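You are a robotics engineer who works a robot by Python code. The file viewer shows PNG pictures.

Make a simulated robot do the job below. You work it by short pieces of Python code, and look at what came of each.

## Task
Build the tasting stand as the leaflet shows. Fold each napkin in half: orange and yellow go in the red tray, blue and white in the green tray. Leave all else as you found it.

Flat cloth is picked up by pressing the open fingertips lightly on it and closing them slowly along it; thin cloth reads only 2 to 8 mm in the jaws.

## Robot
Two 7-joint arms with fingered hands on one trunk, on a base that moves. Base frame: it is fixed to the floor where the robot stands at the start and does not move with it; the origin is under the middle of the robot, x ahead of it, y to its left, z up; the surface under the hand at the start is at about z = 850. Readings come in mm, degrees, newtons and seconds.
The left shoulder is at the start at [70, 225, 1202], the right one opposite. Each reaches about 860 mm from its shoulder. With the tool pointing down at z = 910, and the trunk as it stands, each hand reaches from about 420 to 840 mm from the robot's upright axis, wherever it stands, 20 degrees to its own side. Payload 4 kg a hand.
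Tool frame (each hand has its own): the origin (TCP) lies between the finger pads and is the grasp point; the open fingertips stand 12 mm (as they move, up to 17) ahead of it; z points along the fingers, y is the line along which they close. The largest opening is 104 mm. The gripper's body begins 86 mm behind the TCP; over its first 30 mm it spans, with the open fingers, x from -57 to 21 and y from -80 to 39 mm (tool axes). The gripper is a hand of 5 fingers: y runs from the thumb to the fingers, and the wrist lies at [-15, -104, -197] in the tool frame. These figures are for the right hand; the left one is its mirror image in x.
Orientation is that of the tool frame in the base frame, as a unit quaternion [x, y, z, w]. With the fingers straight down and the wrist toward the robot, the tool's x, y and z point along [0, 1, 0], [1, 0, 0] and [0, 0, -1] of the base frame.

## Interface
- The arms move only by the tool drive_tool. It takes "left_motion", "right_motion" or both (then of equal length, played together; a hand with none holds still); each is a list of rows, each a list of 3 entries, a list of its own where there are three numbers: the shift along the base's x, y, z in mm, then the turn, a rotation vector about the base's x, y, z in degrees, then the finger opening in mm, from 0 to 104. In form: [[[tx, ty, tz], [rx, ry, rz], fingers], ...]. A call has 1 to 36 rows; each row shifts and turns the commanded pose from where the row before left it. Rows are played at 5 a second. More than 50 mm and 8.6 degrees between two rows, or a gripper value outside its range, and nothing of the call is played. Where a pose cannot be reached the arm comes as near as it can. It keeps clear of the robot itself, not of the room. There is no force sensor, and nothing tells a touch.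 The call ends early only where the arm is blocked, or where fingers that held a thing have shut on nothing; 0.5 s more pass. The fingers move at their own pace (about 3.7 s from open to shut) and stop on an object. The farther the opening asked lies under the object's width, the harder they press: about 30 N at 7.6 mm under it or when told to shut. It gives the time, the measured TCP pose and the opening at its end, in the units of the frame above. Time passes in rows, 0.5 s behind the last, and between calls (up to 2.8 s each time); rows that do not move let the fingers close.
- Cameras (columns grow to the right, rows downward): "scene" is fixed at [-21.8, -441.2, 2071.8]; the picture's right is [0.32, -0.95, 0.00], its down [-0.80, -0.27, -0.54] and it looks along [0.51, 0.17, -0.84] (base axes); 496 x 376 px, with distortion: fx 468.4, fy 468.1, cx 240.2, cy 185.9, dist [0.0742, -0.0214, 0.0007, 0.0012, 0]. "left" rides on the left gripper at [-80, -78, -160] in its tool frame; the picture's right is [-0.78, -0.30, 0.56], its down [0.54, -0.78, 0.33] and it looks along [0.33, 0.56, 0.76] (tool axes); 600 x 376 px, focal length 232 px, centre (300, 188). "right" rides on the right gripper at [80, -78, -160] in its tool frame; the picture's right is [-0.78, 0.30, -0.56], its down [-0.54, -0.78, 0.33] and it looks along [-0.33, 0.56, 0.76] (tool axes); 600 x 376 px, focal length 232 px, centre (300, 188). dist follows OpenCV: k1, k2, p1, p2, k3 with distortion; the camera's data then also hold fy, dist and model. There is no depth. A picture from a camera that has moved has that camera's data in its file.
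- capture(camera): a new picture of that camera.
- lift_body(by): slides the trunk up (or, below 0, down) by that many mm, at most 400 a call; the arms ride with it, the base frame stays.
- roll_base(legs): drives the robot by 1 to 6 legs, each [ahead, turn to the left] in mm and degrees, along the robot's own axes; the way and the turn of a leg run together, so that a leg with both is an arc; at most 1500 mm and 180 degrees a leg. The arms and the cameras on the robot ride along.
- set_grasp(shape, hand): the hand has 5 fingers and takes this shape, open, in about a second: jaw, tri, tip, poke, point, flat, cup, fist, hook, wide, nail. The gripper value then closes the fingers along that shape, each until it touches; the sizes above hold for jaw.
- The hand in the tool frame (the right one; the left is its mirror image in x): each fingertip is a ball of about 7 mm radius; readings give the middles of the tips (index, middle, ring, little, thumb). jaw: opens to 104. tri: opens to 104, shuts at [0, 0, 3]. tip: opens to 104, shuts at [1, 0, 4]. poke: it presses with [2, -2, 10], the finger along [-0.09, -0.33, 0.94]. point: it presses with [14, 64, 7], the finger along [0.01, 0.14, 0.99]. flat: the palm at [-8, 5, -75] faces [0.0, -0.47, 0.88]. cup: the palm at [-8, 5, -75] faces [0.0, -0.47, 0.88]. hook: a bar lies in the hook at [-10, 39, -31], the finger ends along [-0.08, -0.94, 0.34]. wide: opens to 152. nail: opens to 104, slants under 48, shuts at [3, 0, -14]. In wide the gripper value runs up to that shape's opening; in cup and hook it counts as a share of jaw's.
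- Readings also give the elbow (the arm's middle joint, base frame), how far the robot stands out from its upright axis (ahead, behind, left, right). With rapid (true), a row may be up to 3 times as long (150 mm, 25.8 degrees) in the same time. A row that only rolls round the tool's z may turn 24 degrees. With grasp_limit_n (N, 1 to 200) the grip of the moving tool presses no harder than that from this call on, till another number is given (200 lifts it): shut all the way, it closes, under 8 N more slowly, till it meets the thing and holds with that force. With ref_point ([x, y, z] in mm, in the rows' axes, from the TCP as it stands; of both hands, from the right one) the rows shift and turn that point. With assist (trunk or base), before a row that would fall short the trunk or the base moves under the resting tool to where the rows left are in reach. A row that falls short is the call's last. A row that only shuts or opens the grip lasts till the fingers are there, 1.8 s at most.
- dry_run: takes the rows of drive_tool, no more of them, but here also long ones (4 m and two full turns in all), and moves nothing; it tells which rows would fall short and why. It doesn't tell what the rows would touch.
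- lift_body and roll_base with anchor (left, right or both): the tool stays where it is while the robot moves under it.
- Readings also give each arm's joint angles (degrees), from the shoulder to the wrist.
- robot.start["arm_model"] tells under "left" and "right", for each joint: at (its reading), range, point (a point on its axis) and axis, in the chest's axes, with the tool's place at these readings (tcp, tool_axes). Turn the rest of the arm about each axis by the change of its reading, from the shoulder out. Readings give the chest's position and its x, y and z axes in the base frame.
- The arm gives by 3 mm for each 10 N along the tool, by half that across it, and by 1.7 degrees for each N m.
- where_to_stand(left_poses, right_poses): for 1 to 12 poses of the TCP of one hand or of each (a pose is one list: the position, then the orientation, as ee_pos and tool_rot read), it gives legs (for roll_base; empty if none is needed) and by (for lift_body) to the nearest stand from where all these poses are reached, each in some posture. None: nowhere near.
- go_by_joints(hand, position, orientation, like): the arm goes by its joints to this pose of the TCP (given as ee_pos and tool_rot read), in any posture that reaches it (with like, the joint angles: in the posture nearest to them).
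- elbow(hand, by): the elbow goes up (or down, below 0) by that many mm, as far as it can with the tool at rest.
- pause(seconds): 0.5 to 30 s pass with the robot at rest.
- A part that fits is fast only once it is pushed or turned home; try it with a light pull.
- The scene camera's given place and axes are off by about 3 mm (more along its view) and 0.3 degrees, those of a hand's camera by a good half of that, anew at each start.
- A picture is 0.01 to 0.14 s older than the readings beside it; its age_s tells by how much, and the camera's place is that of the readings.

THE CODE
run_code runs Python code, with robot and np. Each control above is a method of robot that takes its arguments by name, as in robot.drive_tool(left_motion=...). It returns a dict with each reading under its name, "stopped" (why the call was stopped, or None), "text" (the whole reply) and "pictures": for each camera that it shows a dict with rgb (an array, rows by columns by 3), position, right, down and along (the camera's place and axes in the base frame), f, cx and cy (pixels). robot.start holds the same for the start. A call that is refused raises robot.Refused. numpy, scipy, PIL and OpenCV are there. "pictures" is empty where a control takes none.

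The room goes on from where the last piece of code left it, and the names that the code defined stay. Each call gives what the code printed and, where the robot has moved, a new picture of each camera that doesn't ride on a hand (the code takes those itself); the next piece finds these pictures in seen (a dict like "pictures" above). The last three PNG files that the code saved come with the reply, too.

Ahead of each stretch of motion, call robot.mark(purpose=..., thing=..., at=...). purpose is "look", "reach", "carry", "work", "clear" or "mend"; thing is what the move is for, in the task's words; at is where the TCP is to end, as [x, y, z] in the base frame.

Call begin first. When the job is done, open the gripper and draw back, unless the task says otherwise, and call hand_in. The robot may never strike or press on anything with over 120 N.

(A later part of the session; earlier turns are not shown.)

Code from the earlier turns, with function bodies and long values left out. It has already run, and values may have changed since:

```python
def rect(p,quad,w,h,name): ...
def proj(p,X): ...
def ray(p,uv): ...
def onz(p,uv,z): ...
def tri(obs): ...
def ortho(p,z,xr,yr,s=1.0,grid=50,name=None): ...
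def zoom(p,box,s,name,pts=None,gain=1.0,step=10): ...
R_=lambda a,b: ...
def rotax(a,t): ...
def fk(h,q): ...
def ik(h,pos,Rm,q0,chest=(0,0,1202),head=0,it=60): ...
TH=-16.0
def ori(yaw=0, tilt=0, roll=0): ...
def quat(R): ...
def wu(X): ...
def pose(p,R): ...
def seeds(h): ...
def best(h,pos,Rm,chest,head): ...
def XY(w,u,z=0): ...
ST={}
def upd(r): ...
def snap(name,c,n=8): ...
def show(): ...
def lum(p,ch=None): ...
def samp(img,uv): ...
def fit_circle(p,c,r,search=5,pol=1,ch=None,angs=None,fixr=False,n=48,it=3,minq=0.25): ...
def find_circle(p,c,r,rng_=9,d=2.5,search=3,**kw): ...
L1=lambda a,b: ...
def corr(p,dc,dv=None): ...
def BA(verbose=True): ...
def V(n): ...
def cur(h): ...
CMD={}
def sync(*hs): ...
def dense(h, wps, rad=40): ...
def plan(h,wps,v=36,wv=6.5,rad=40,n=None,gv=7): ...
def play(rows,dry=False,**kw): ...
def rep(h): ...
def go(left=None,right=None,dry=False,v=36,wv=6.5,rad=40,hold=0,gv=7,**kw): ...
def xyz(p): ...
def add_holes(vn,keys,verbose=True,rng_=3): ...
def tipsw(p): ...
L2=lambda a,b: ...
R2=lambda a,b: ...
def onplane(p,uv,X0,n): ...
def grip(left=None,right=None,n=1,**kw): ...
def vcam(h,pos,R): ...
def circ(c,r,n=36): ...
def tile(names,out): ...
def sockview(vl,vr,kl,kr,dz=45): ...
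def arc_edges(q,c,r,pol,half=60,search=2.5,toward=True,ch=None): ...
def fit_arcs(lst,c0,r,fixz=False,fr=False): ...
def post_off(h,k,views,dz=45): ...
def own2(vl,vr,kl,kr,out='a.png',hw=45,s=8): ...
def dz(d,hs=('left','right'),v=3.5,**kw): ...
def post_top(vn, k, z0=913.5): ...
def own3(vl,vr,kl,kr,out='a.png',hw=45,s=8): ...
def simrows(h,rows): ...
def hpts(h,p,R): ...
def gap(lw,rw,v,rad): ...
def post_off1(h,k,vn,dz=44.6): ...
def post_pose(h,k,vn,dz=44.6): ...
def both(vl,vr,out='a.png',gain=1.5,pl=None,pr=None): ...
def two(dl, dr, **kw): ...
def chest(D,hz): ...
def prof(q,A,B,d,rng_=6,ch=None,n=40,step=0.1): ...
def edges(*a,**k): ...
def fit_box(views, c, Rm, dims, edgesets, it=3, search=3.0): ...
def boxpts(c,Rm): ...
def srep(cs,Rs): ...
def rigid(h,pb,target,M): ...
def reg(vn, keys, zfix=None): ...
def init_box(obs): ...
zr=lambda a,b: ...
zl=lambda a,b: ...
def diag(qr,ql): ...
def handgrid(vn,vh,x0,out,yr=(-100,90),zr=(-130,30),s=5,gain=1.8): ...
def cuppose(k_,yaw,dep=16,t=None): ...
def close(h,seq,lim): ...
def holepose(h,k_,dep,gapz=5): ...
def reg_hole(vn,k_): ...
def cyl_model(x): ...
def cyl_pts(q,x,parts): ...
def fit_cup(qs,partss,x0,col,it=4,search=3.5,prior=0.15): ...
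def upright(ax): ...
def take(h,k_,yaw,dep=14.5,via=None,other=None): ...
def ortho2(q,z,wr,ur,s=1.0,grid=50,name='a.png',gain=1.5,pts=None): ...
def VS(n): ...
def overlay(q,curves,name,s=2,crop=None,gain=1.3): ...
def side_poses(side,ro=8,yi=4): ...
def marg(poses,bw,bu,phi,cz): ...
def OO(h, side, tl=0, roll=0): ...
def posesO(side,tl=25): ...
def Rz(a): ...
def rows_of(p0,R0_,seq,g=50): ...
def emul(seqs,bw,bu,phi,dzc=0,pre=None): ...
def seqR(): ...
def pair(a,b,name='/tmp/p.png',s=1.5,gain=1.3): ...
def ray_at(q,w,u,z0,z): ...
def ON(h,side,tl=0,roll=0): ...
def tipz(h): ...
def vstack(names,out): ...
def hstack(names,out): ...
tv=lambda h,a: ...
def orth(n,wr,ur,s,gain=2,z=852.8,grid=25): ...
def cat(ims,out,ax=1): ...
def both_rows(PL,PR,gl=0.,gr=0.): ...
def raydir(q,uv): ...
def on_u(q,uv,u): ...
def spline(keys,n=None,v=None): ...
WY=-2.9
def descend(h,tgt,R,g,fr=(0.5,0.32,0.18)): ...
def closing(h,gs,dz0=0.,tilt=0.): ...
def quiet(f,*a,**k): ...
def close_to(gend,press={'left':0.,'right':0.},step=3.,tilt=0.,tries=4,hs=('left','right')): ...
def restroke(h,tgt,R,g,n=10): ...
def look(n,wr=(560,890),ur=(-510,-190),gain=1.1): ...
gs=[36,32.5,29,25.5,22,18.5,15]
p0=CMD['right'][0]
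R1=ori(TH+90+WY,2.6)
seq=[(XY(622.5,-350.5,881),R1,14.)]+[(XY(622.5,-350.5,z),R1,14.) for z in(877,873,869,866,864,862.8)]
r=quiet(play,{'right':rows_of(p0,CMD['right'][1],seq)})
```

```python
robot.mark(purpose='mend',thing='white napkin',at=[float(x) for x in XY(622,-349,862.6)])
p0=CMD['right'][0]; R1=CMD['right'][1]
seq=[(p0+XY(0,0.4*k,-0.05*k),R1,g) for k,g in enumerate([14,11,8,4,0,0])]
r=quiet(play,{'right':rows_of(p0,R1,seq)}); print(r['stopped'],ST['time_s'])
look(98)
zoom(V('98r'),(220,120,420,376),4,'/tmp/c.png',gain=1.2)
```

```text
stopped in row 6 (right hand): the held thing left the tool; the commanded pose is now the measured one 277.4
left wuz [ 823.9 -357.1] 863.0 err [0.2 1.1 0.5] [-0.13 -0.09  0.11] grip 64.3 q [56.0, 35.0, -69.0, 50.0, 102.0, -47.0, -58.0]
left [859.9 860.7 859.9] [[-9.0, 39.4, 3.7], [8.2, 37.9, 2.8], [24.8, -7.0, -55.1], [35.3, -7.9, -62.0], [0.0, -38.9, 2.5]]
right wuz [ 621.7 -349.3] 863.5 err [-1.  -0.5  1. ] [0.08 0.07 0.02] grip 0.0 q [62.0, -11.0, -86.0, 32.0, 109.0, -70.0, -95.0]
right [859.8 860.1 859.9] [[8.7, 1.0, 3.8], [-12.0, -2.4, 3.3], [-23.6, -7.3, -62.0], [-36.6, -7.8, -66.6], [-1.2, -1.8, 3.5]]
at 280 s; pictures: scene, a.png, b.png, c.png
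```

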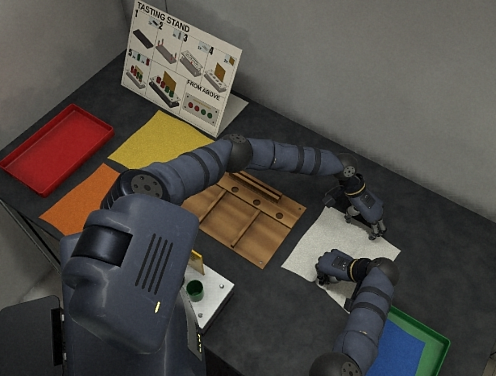

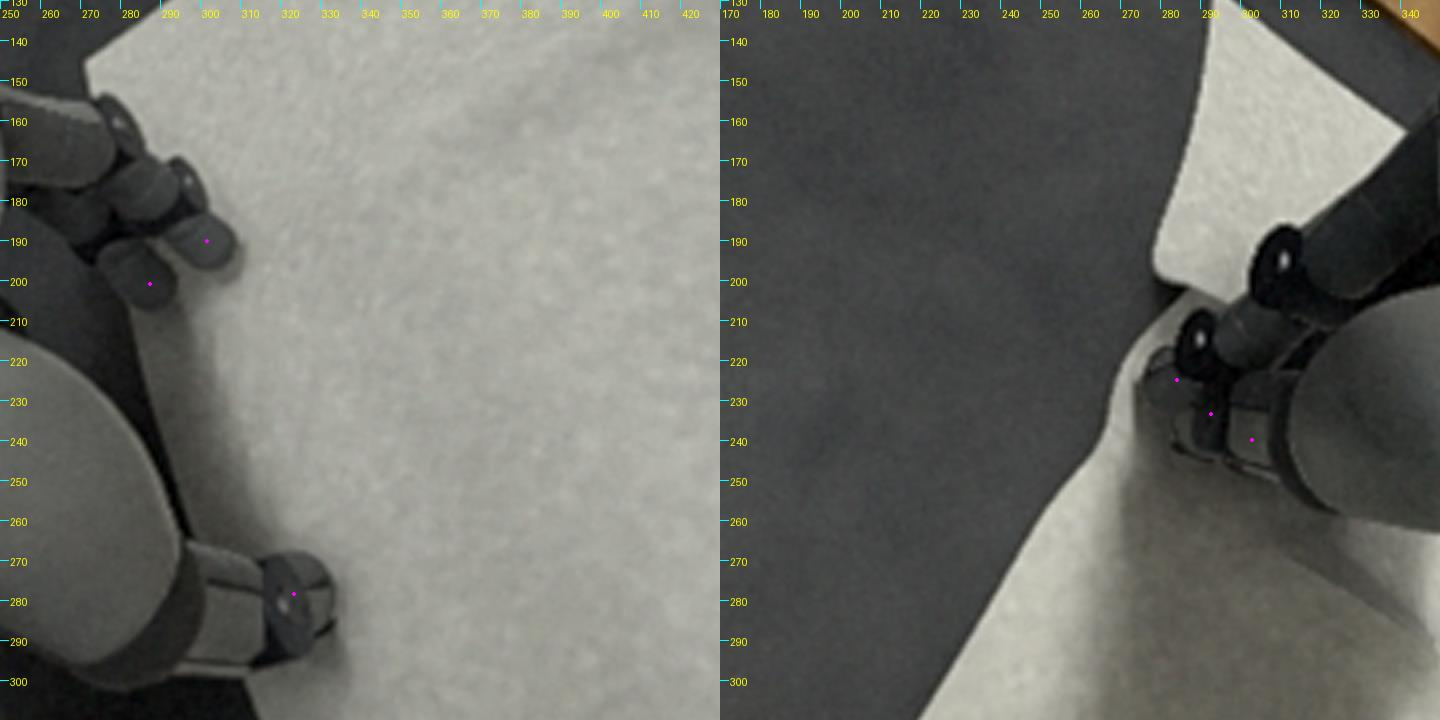

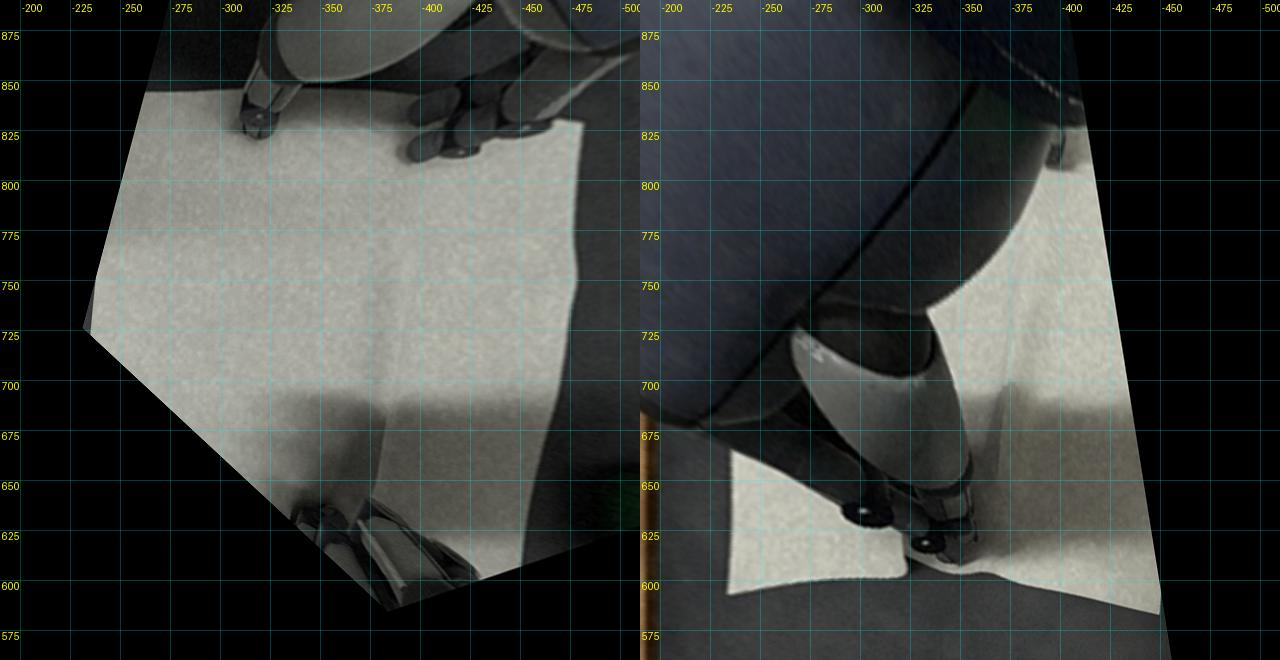

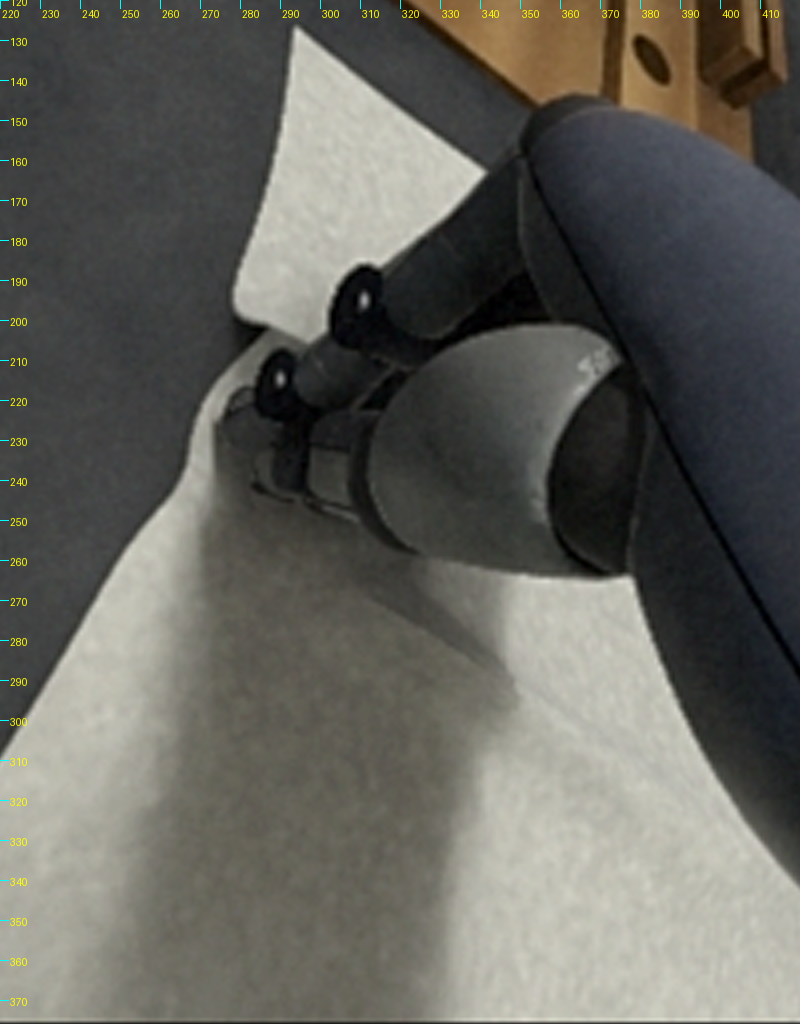

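```python
sync('right')
robot.mark(purpose='mend',thing='white napkin',at=[float(x) for x in XY(636,-368,863.4)])
p0=CMD['right'][0]; R1=ori(TH+90-6,2.2)
seq=[(p0+[0,0,8],CMD['right'][1],4.),(p0+[0,0,18],R1,26.),(XY(628,-357,884),R1,26.),(XY(634,-365,884),R1,26.),(XY(636,-368,882),R1,26.),(XY(636,-368,880),R1,26.)]
rows=rows_of(p0,CMD['right'][1],seq)
r=quiet(play,{'right':rows},dry=True); print(r['text'][:80])
if 'every row' in r['text']:
    r=quiet(play,{'right':rows}); print(r['stopped'],ST['time_s'])
    look(99)
    zoom(V('99r'),(220,120,420,376),4,'/tmp/c.png',gain=1.2)
```

```text
every row is in reach
right fingertips at the last pose, as now bent (base frame
None 281.8
left wuz [ 824.3 -357. ] 862.6 err [0.7 1.1 0.1] [0.   0.   0.11] grip 61.0 q [56.0, 35.0, -69.0, 50.0, 102.0, -47.0, -58.0]
left [859.5 860.2 859.6] [[-9.0, 39.4, 3.7], [8.2, 37.9, 2.8], [24.8, -7.0, -55.1], [35.3, -7.9, -62.0], [0.0, -38.9, 2.5]]
right wuz [ 636.6 -368.1] 880.1 err [ 0.6 -0.3  0.1] [-0.06  0.2   0.21] grip 25.7 q [64.0, -12.0, -84.0, 28.0, 108.0, -72.0, -95.0]
right [877.  876.7 876.6] [[8.2, 20.5, 3.9], [-9.1, 19.4, 4.1], [-24.8, -7.5, -54.9], [-36.0, -8.1, -62.3], [-0.5, -20.9, 2.7]]
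at 282 s; pictures: scene, a.png, b.png, c.png
```

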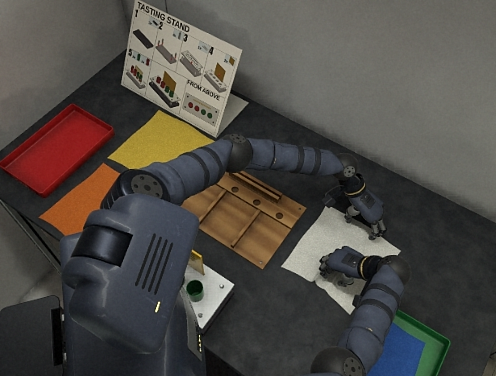

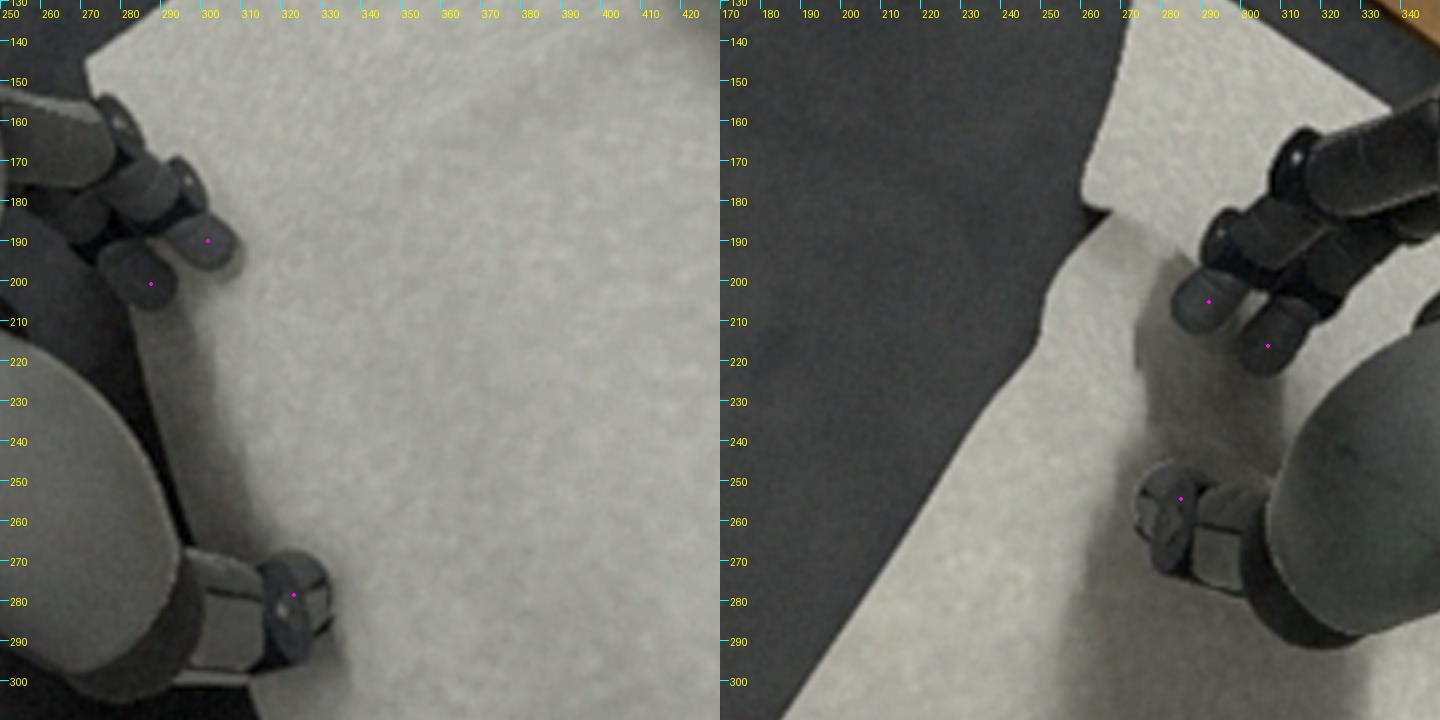

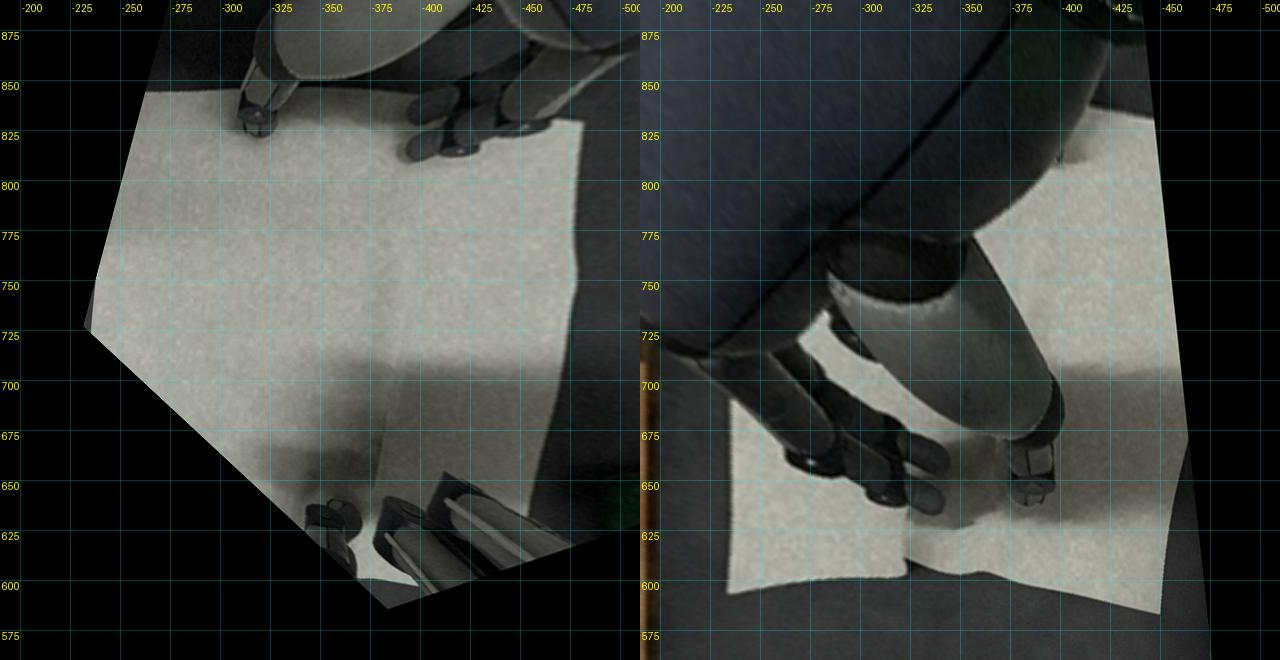

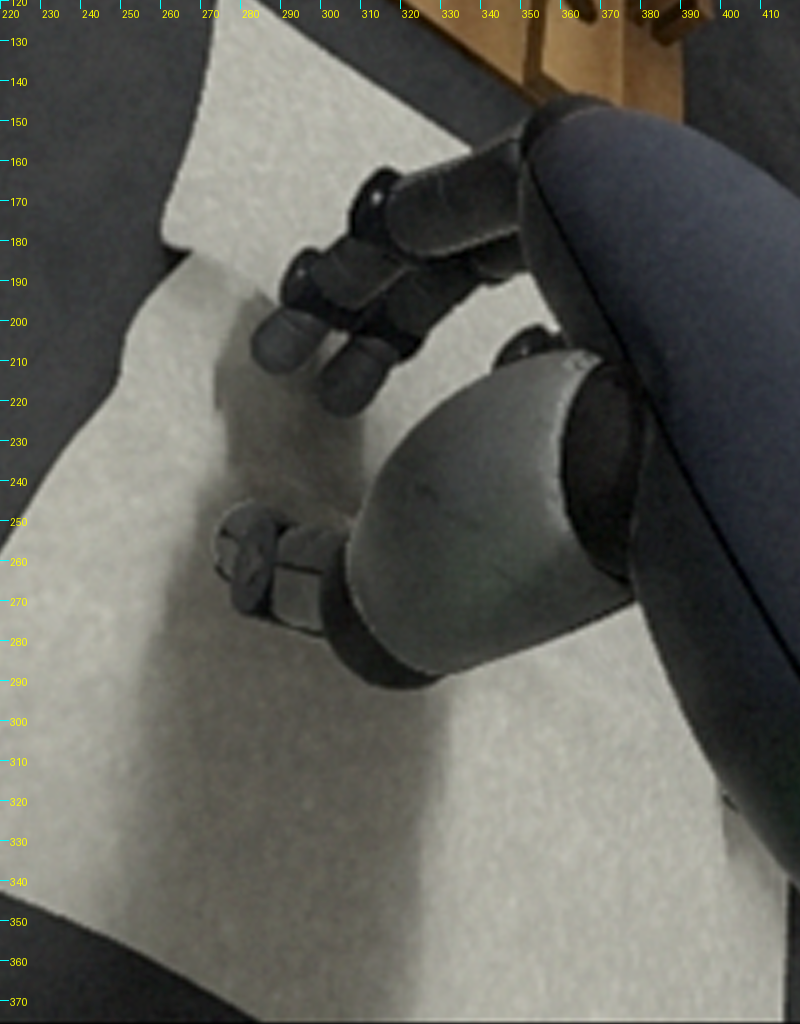

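```python
robot.mark(purpose='mend',thing='white napkin',at=[float(x) for x in XY(637,-368,863.2)])
p0=CMD['right'][0]; R1=CMD['right'][1]
seq=[(XY(637,-370,z),R1,26.) for z in(872,866,863.3)]+[(XY(637,-370+0.5*k,863.3-0.05*k),R1,g) for k,g in enumerate([26,22.5,19,15.5,12,8,4,0,0])]
r=quiet(play,{'right':rows_of(p0,R1,seq)}); print(r['stopped'],ST['time_s'])
look(100)
zoom(V('100r'),(220,120,420,376),4,'/tmp/c.png',gain=1.2)
```

```text
None 285.5
left wuz [ 824.3 -356.9] 862.6 err [0.7 1.2 0.1] [0.   0.   0.11] grip 61.0 q [56.0, 35.0, -69.0, 50.0, 102.0, -47.0, -58.0]
left [859.5 860.2 859.6] [[-9.0, 39.4, 3.7], [8.2, 37.9, 2.8], [24.8, -7.0, -55.1], [35.3, -7.9, -62.0], [0.0, -38.9, 2.5]]
right wuz [ 636.8 -366.2] 862.6 err [-0.2 -0.1 -0.3] [-0.17  0.22  0.21] grip 7.5 q [62.0, -16.0, -83.0, 20.0, 108.0, -72.0, -99.0]
right [859.9 861.9 863.4] [[7.9, 7.7, 3.0], [-8.9, 6.3, 0.9], [-24.5, -6.1, -64.8], [-36.7, -6.3, -69.7], [0.9, 0.3, -0.8]]
at 286 s; pictures: scene, a.png, b.png, c.png
```

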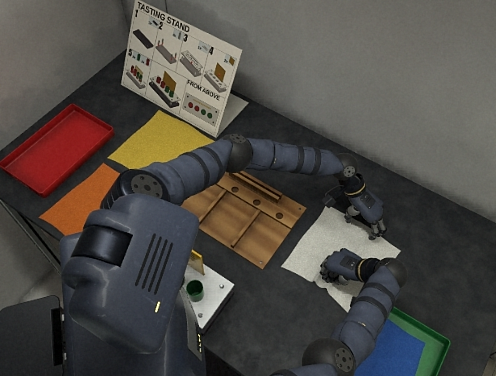

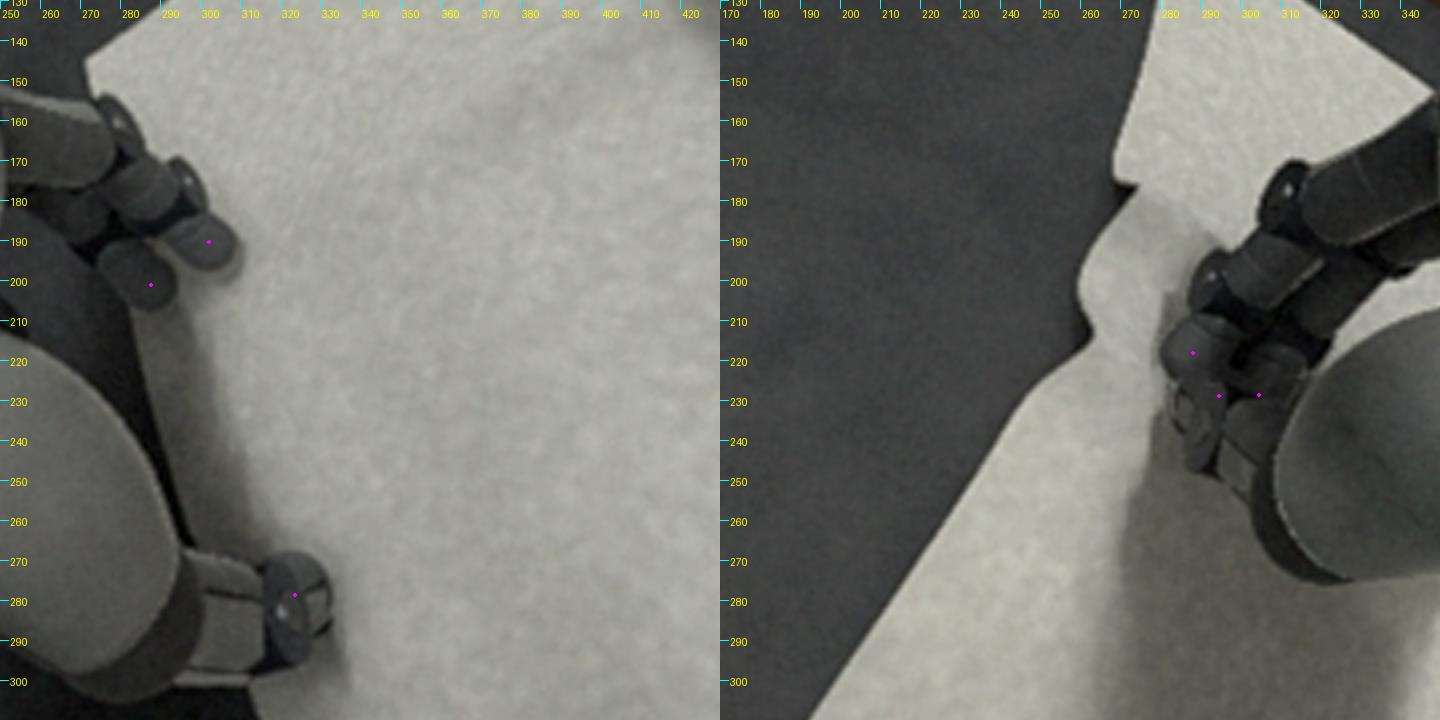

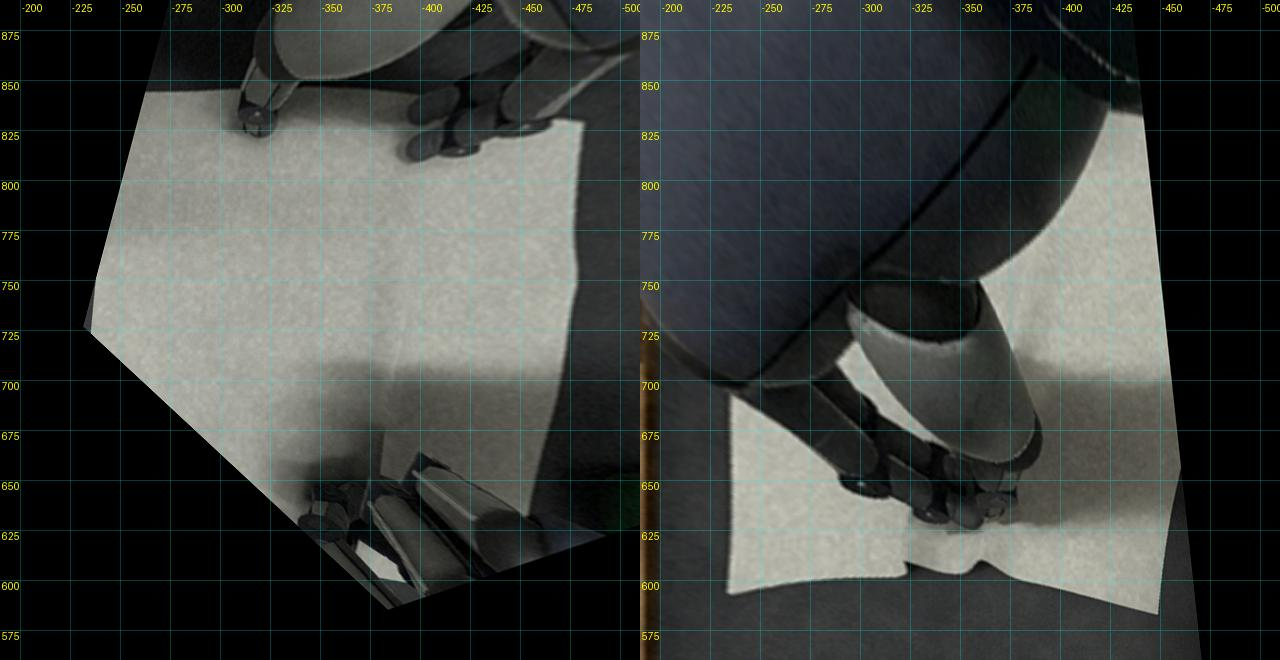

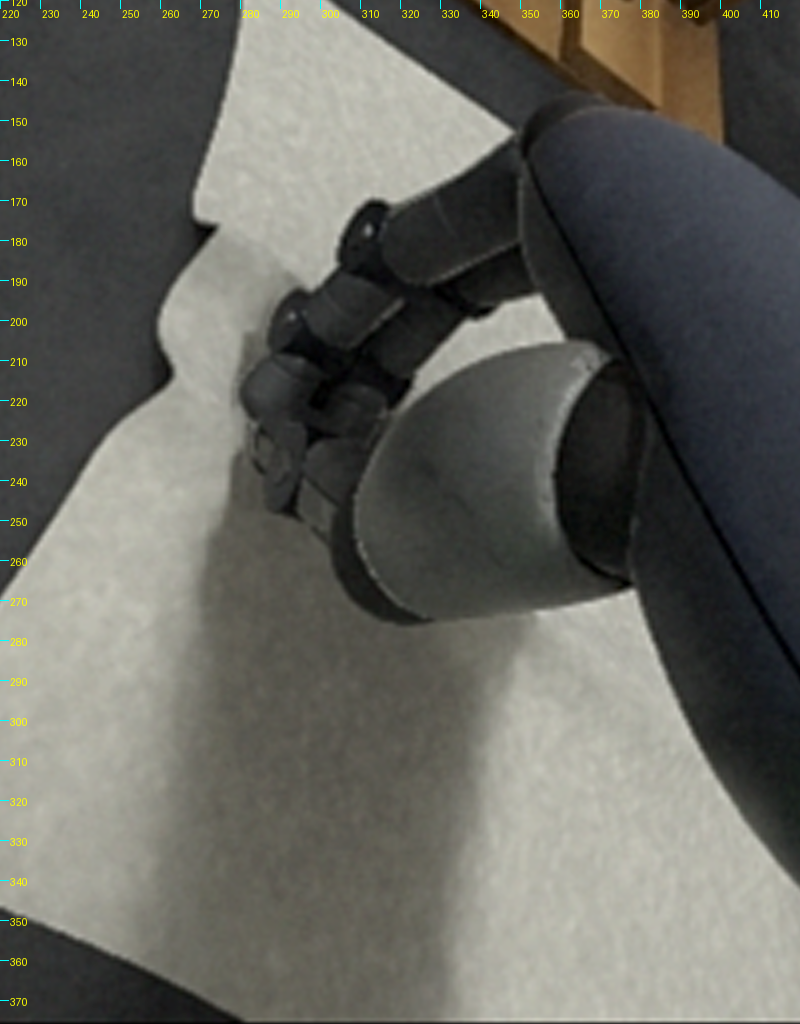

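```python
sync('left')
robot.mark(purpose='mend',thing='white napkin',at=[float(x) for x in XY(815,-372,878)])
pl,Rl=CMD['left'][:2]; pr,Rr_=CMD['right'][:2]
R1=ori(TH-90-5,1.8)
PL=[(pl+[0,0,5],Rl,66.),(pl+[0,0,11],Rl,40.)]+[(XY(824-9*k/6,-358-14*k/6,875+3*k/6),R1,40.) for k in range(1,7)]
PR=[(pr+XY(-0.3*k,0.3*k,min(2.5*k,20)),Rr_,0.) for k in range(1,9)]
r=quiet(play,both_rows(PL,PR)); print(r['stopped'],ST['time_s'])
look(101)
zoom(V('101l'),(250,20,600,330),3,'/tmp/c.png',gain=1.2)
```

```text
stopped in row 6 (right hand): the held thing left the tool; the commanded pose is now the measured one 287.0
left wuz [ 818.3 -367.2] 877.0 err [ 4.5  3.7 -1. ] [-0.06  0.03  0.02] grip 38.4 q [56.0, 36.0, -68.0, 52.0, 102.0, -48.0, -58.0]
left [873.8 873.8 872.7] [[-9.1, 27.1, 4.1], [9.6, 26.9, 4.1], [24.6, -7.3, -54.6], [37.1, -7.8, -59.9], [1.0, -27.4, 3.4]]
right wuz [ 635.5 -363.9] 876.9 err [ 0.8 -0.6 -6. ] [-0.17  0.22  0.21] grip 0.0 q [63.0, -12.0, -83.0, 29.0, 107.0, -71.0, -94.0]
right [873.  874.1 873.9] [[8.6, 4.4, 4.1], [-8.8, 4.0, 2.9], [-24.5, -6.8, -57.5], [-36.0, -8.0, -62.3], [0.9, -2.5, 2.9]]
at 287 s; pictures: scene, a.png, b.png, c.png
```

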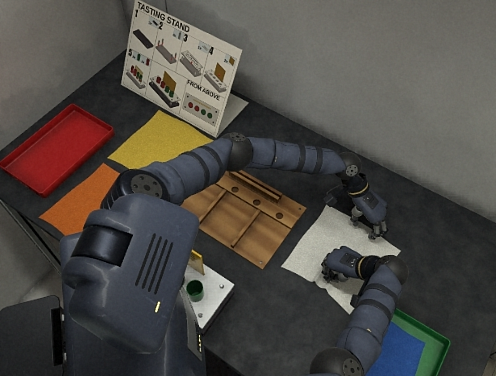

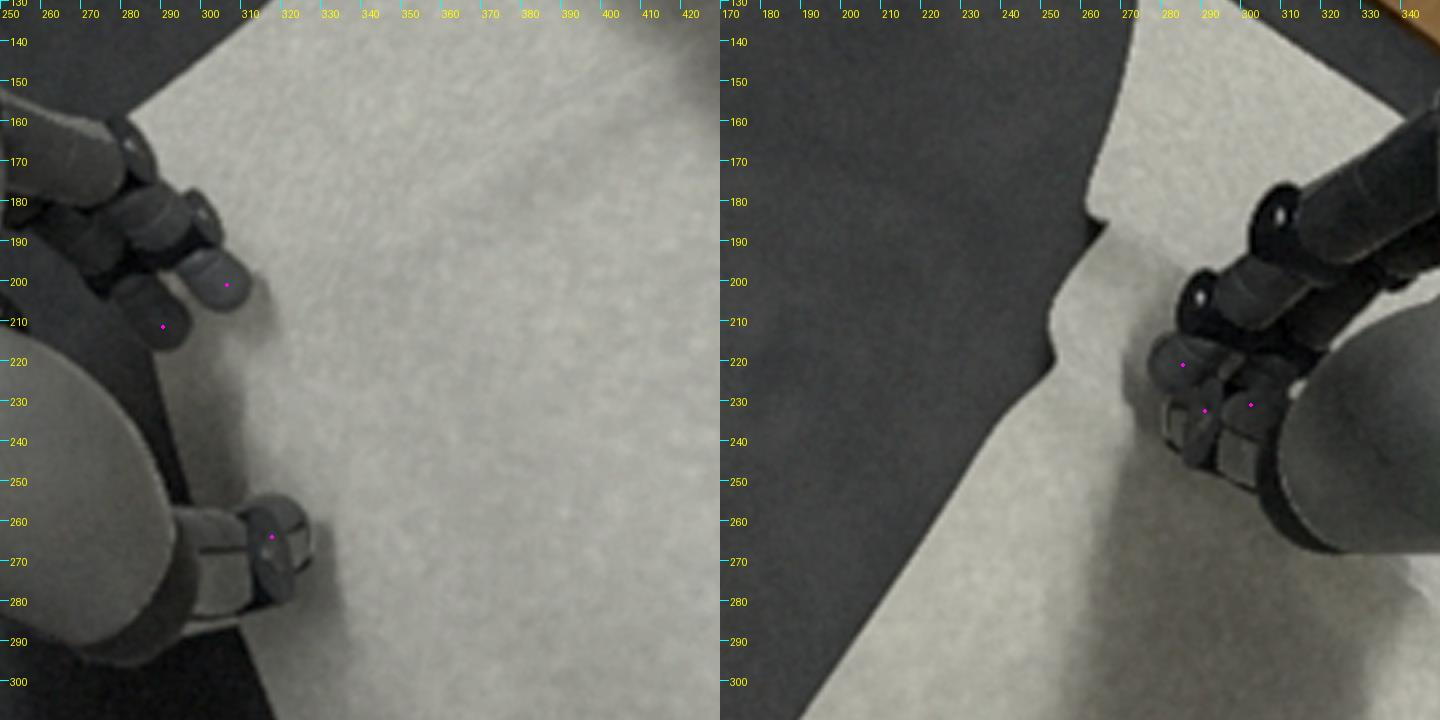

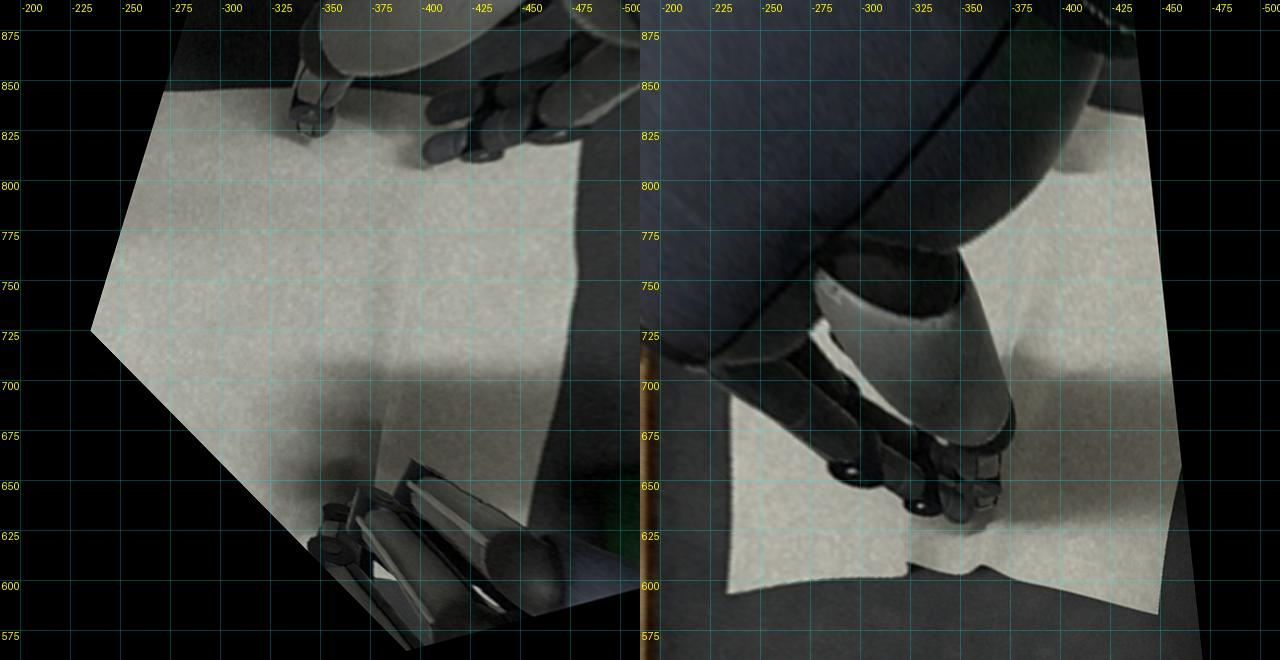

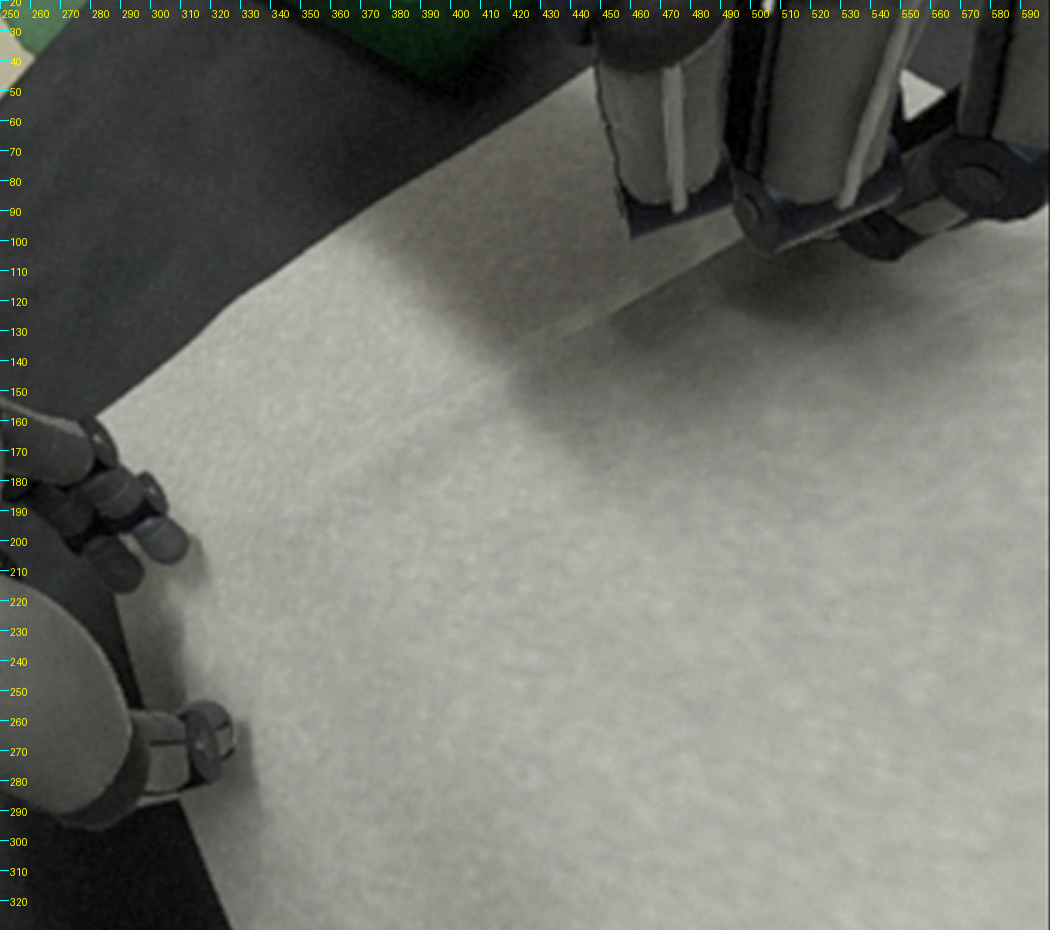

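```python
sync()
robot.mark(purpose='mend',thing='white napkin',at=[float(x) for x in XY(627,-362,863)])
p0,R0_=CMD['right'][:2]; R1=ori(TH+90-6,3.0)
seq=[(p0+[0,0,4],R0_,10.),(p0+[0,0,6],R1,34.)]+[(XY(635.5-8.5*k/6,-364-8*k/6,882),R1,34.) for k in range(1,7)]
seq+=[(XY(627,-372,z),R1,34.) for z in(873,866,863.2)]
seq+=[(XY(627,-372+1.8*k,863.2-0.08*k),R1,g) for k,g in enumerate([34,31,28,25,22,19])]
r=quiet(play,{'right':rows_of(p0,R0_,seq)}); print(r['stopped'],ST['time_s'])
look(102)
zoom(V('102r'),(220,120,420,376),4,'/tmp/c.png',gain=1.2)
```

```text
None 290.9
left wuz [ 818.3 -366.9] 877.1 err [0.1 0.3 0.1] [0. 0. 0.] grip 38.9 q [56.0, 36.0, -68.0, 52.0, 102.0, -48.0, -58.0]
left [873.9 873.9 872.9] [[-9.1, 27.1, 4.1], [9.6, 26.9, 4.1], [24.6, -7.3, -54.6], [37.1, -7.8, -59.9], [-0.2, -27.8, 3.3]]
right wuz [ 627.  -362.8] 863.0 err [0.  0.2 0.2] [0.28 0.06 0.22] grip 17.9 q [61.0, -11.0, -82.0, 30.0, 106.0, -71.0, -95.0]
right [861.1 860.9 860.4] [[8.8, 15.0, 2.8], [-8.5, 15.3, 2.9], [-24.8, -7.2, -55.9], [-36.0, -8.0, -62.3], [0.2, -12.8, 1.9]]
at 291 s; pictures: scene, a.png, b.png, c.png
```

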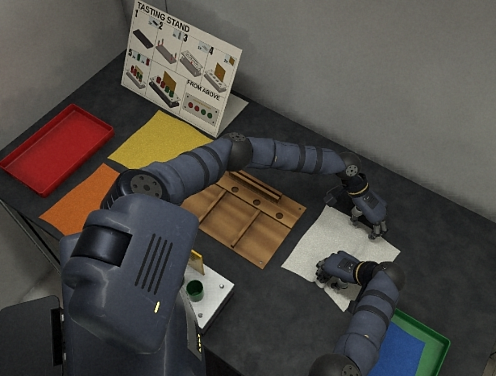

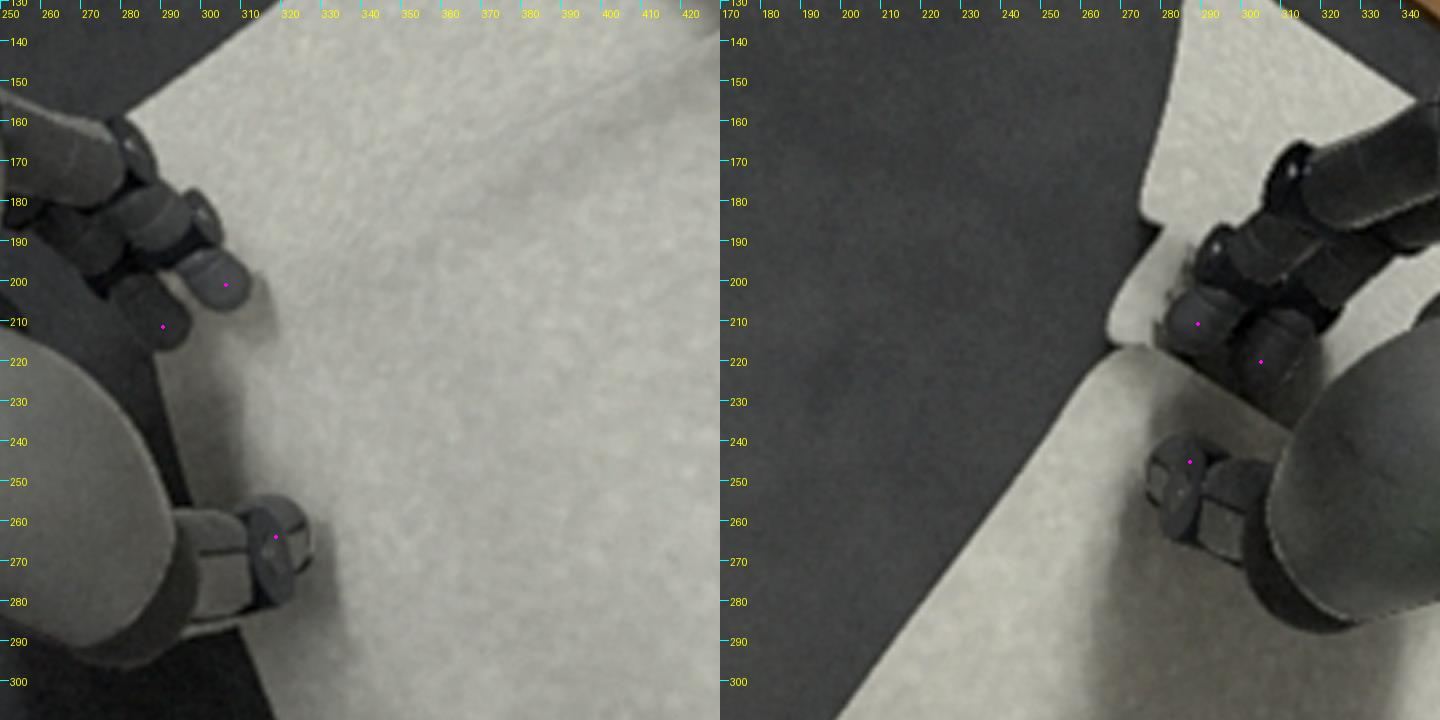

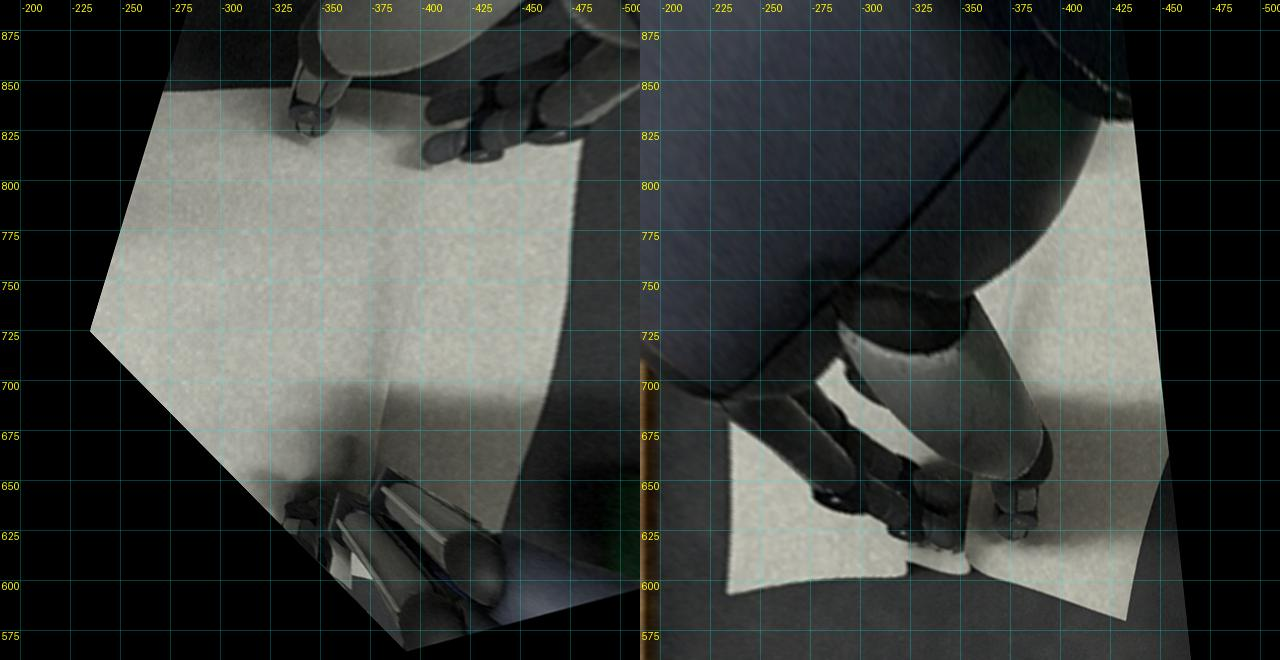

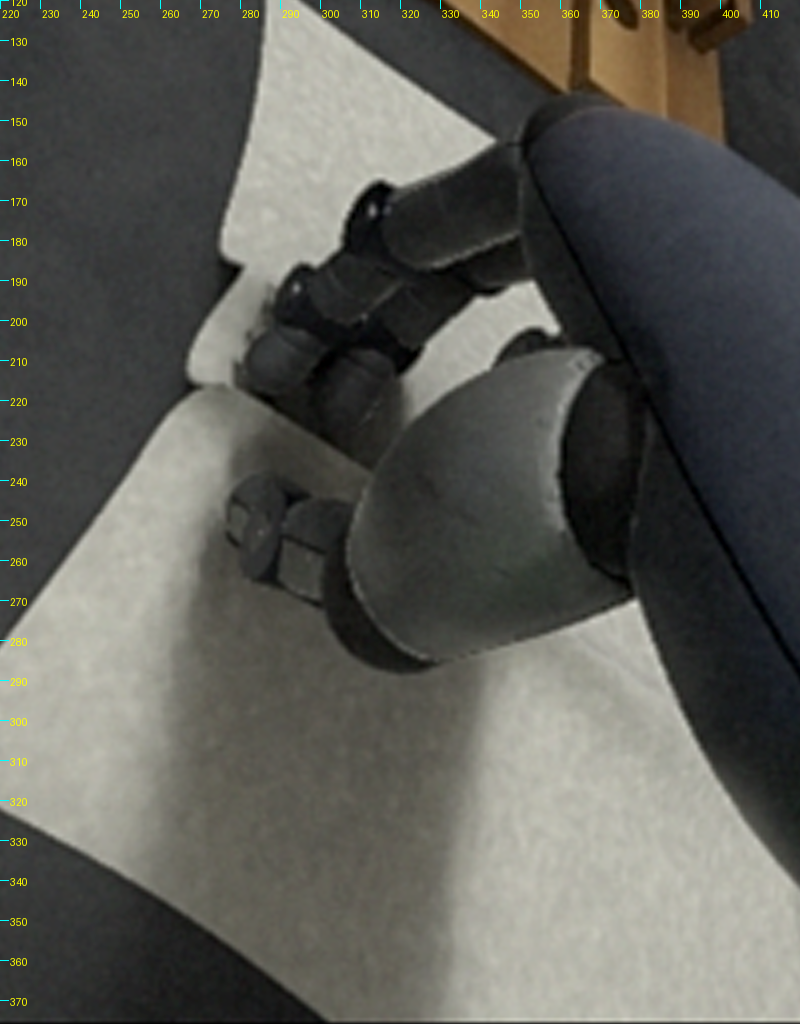

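```python
robot.mark(purpose='work',thing='white napkin',at=[float(x) for x in XY(627,-358,862.2)])
p0,R1=CMD['right'][:2]
seq=[(p0+XY(0,1.3*min(k,4),-0.15*min(k,4)),R1,g) for k,g in enumerate([15.5,12,8,4,0,0],1)]
r=quiet(play,{'right':rows_of(p0,R1,seq)}); print(r['stopped'],ST['time_s'])
look(103)
zoom(V('103r'),(220,120,420,376),4,'/tmp/c.png',gain=1.2)
```

```text
None 293.1
left wuz [ 818.3 -366.9] 877.0 err [0.1 0.2 0. ] [0. 0. 0.] grip 38.9 q [56.0, 36.0, -68.0, 52.0, 102.0, -48.0, -58.0]
left [873.8 873.8 872.8] [[-9.1, 27.1, 4.1], [9.6, 26.9, 4.1], [24.6, -7.3, -54.6], [37.1, -7.8, -59.9], [-0.2, -27.8, 3.3]]
right wuz [ 627.2 -358. ] 862.2 err [ 0.1 -0.2  0. ] [0.28 0.06 0.22] grip 6.8 q [61.0, -11.0, -82.0, 31.0, 106.0, -70.0, -94.0]
right [859.9 859.2 860.8] [[9.2, 9.4, 2.9], [-7.6, 7.4, 3.4], [-24.4, -6.3, -63.3], [-36.4, -6.6, -68.0], [1.7, -5.7, 1.1]]
at 293 s; pictures: scene, a.png, b.png, c.png
```

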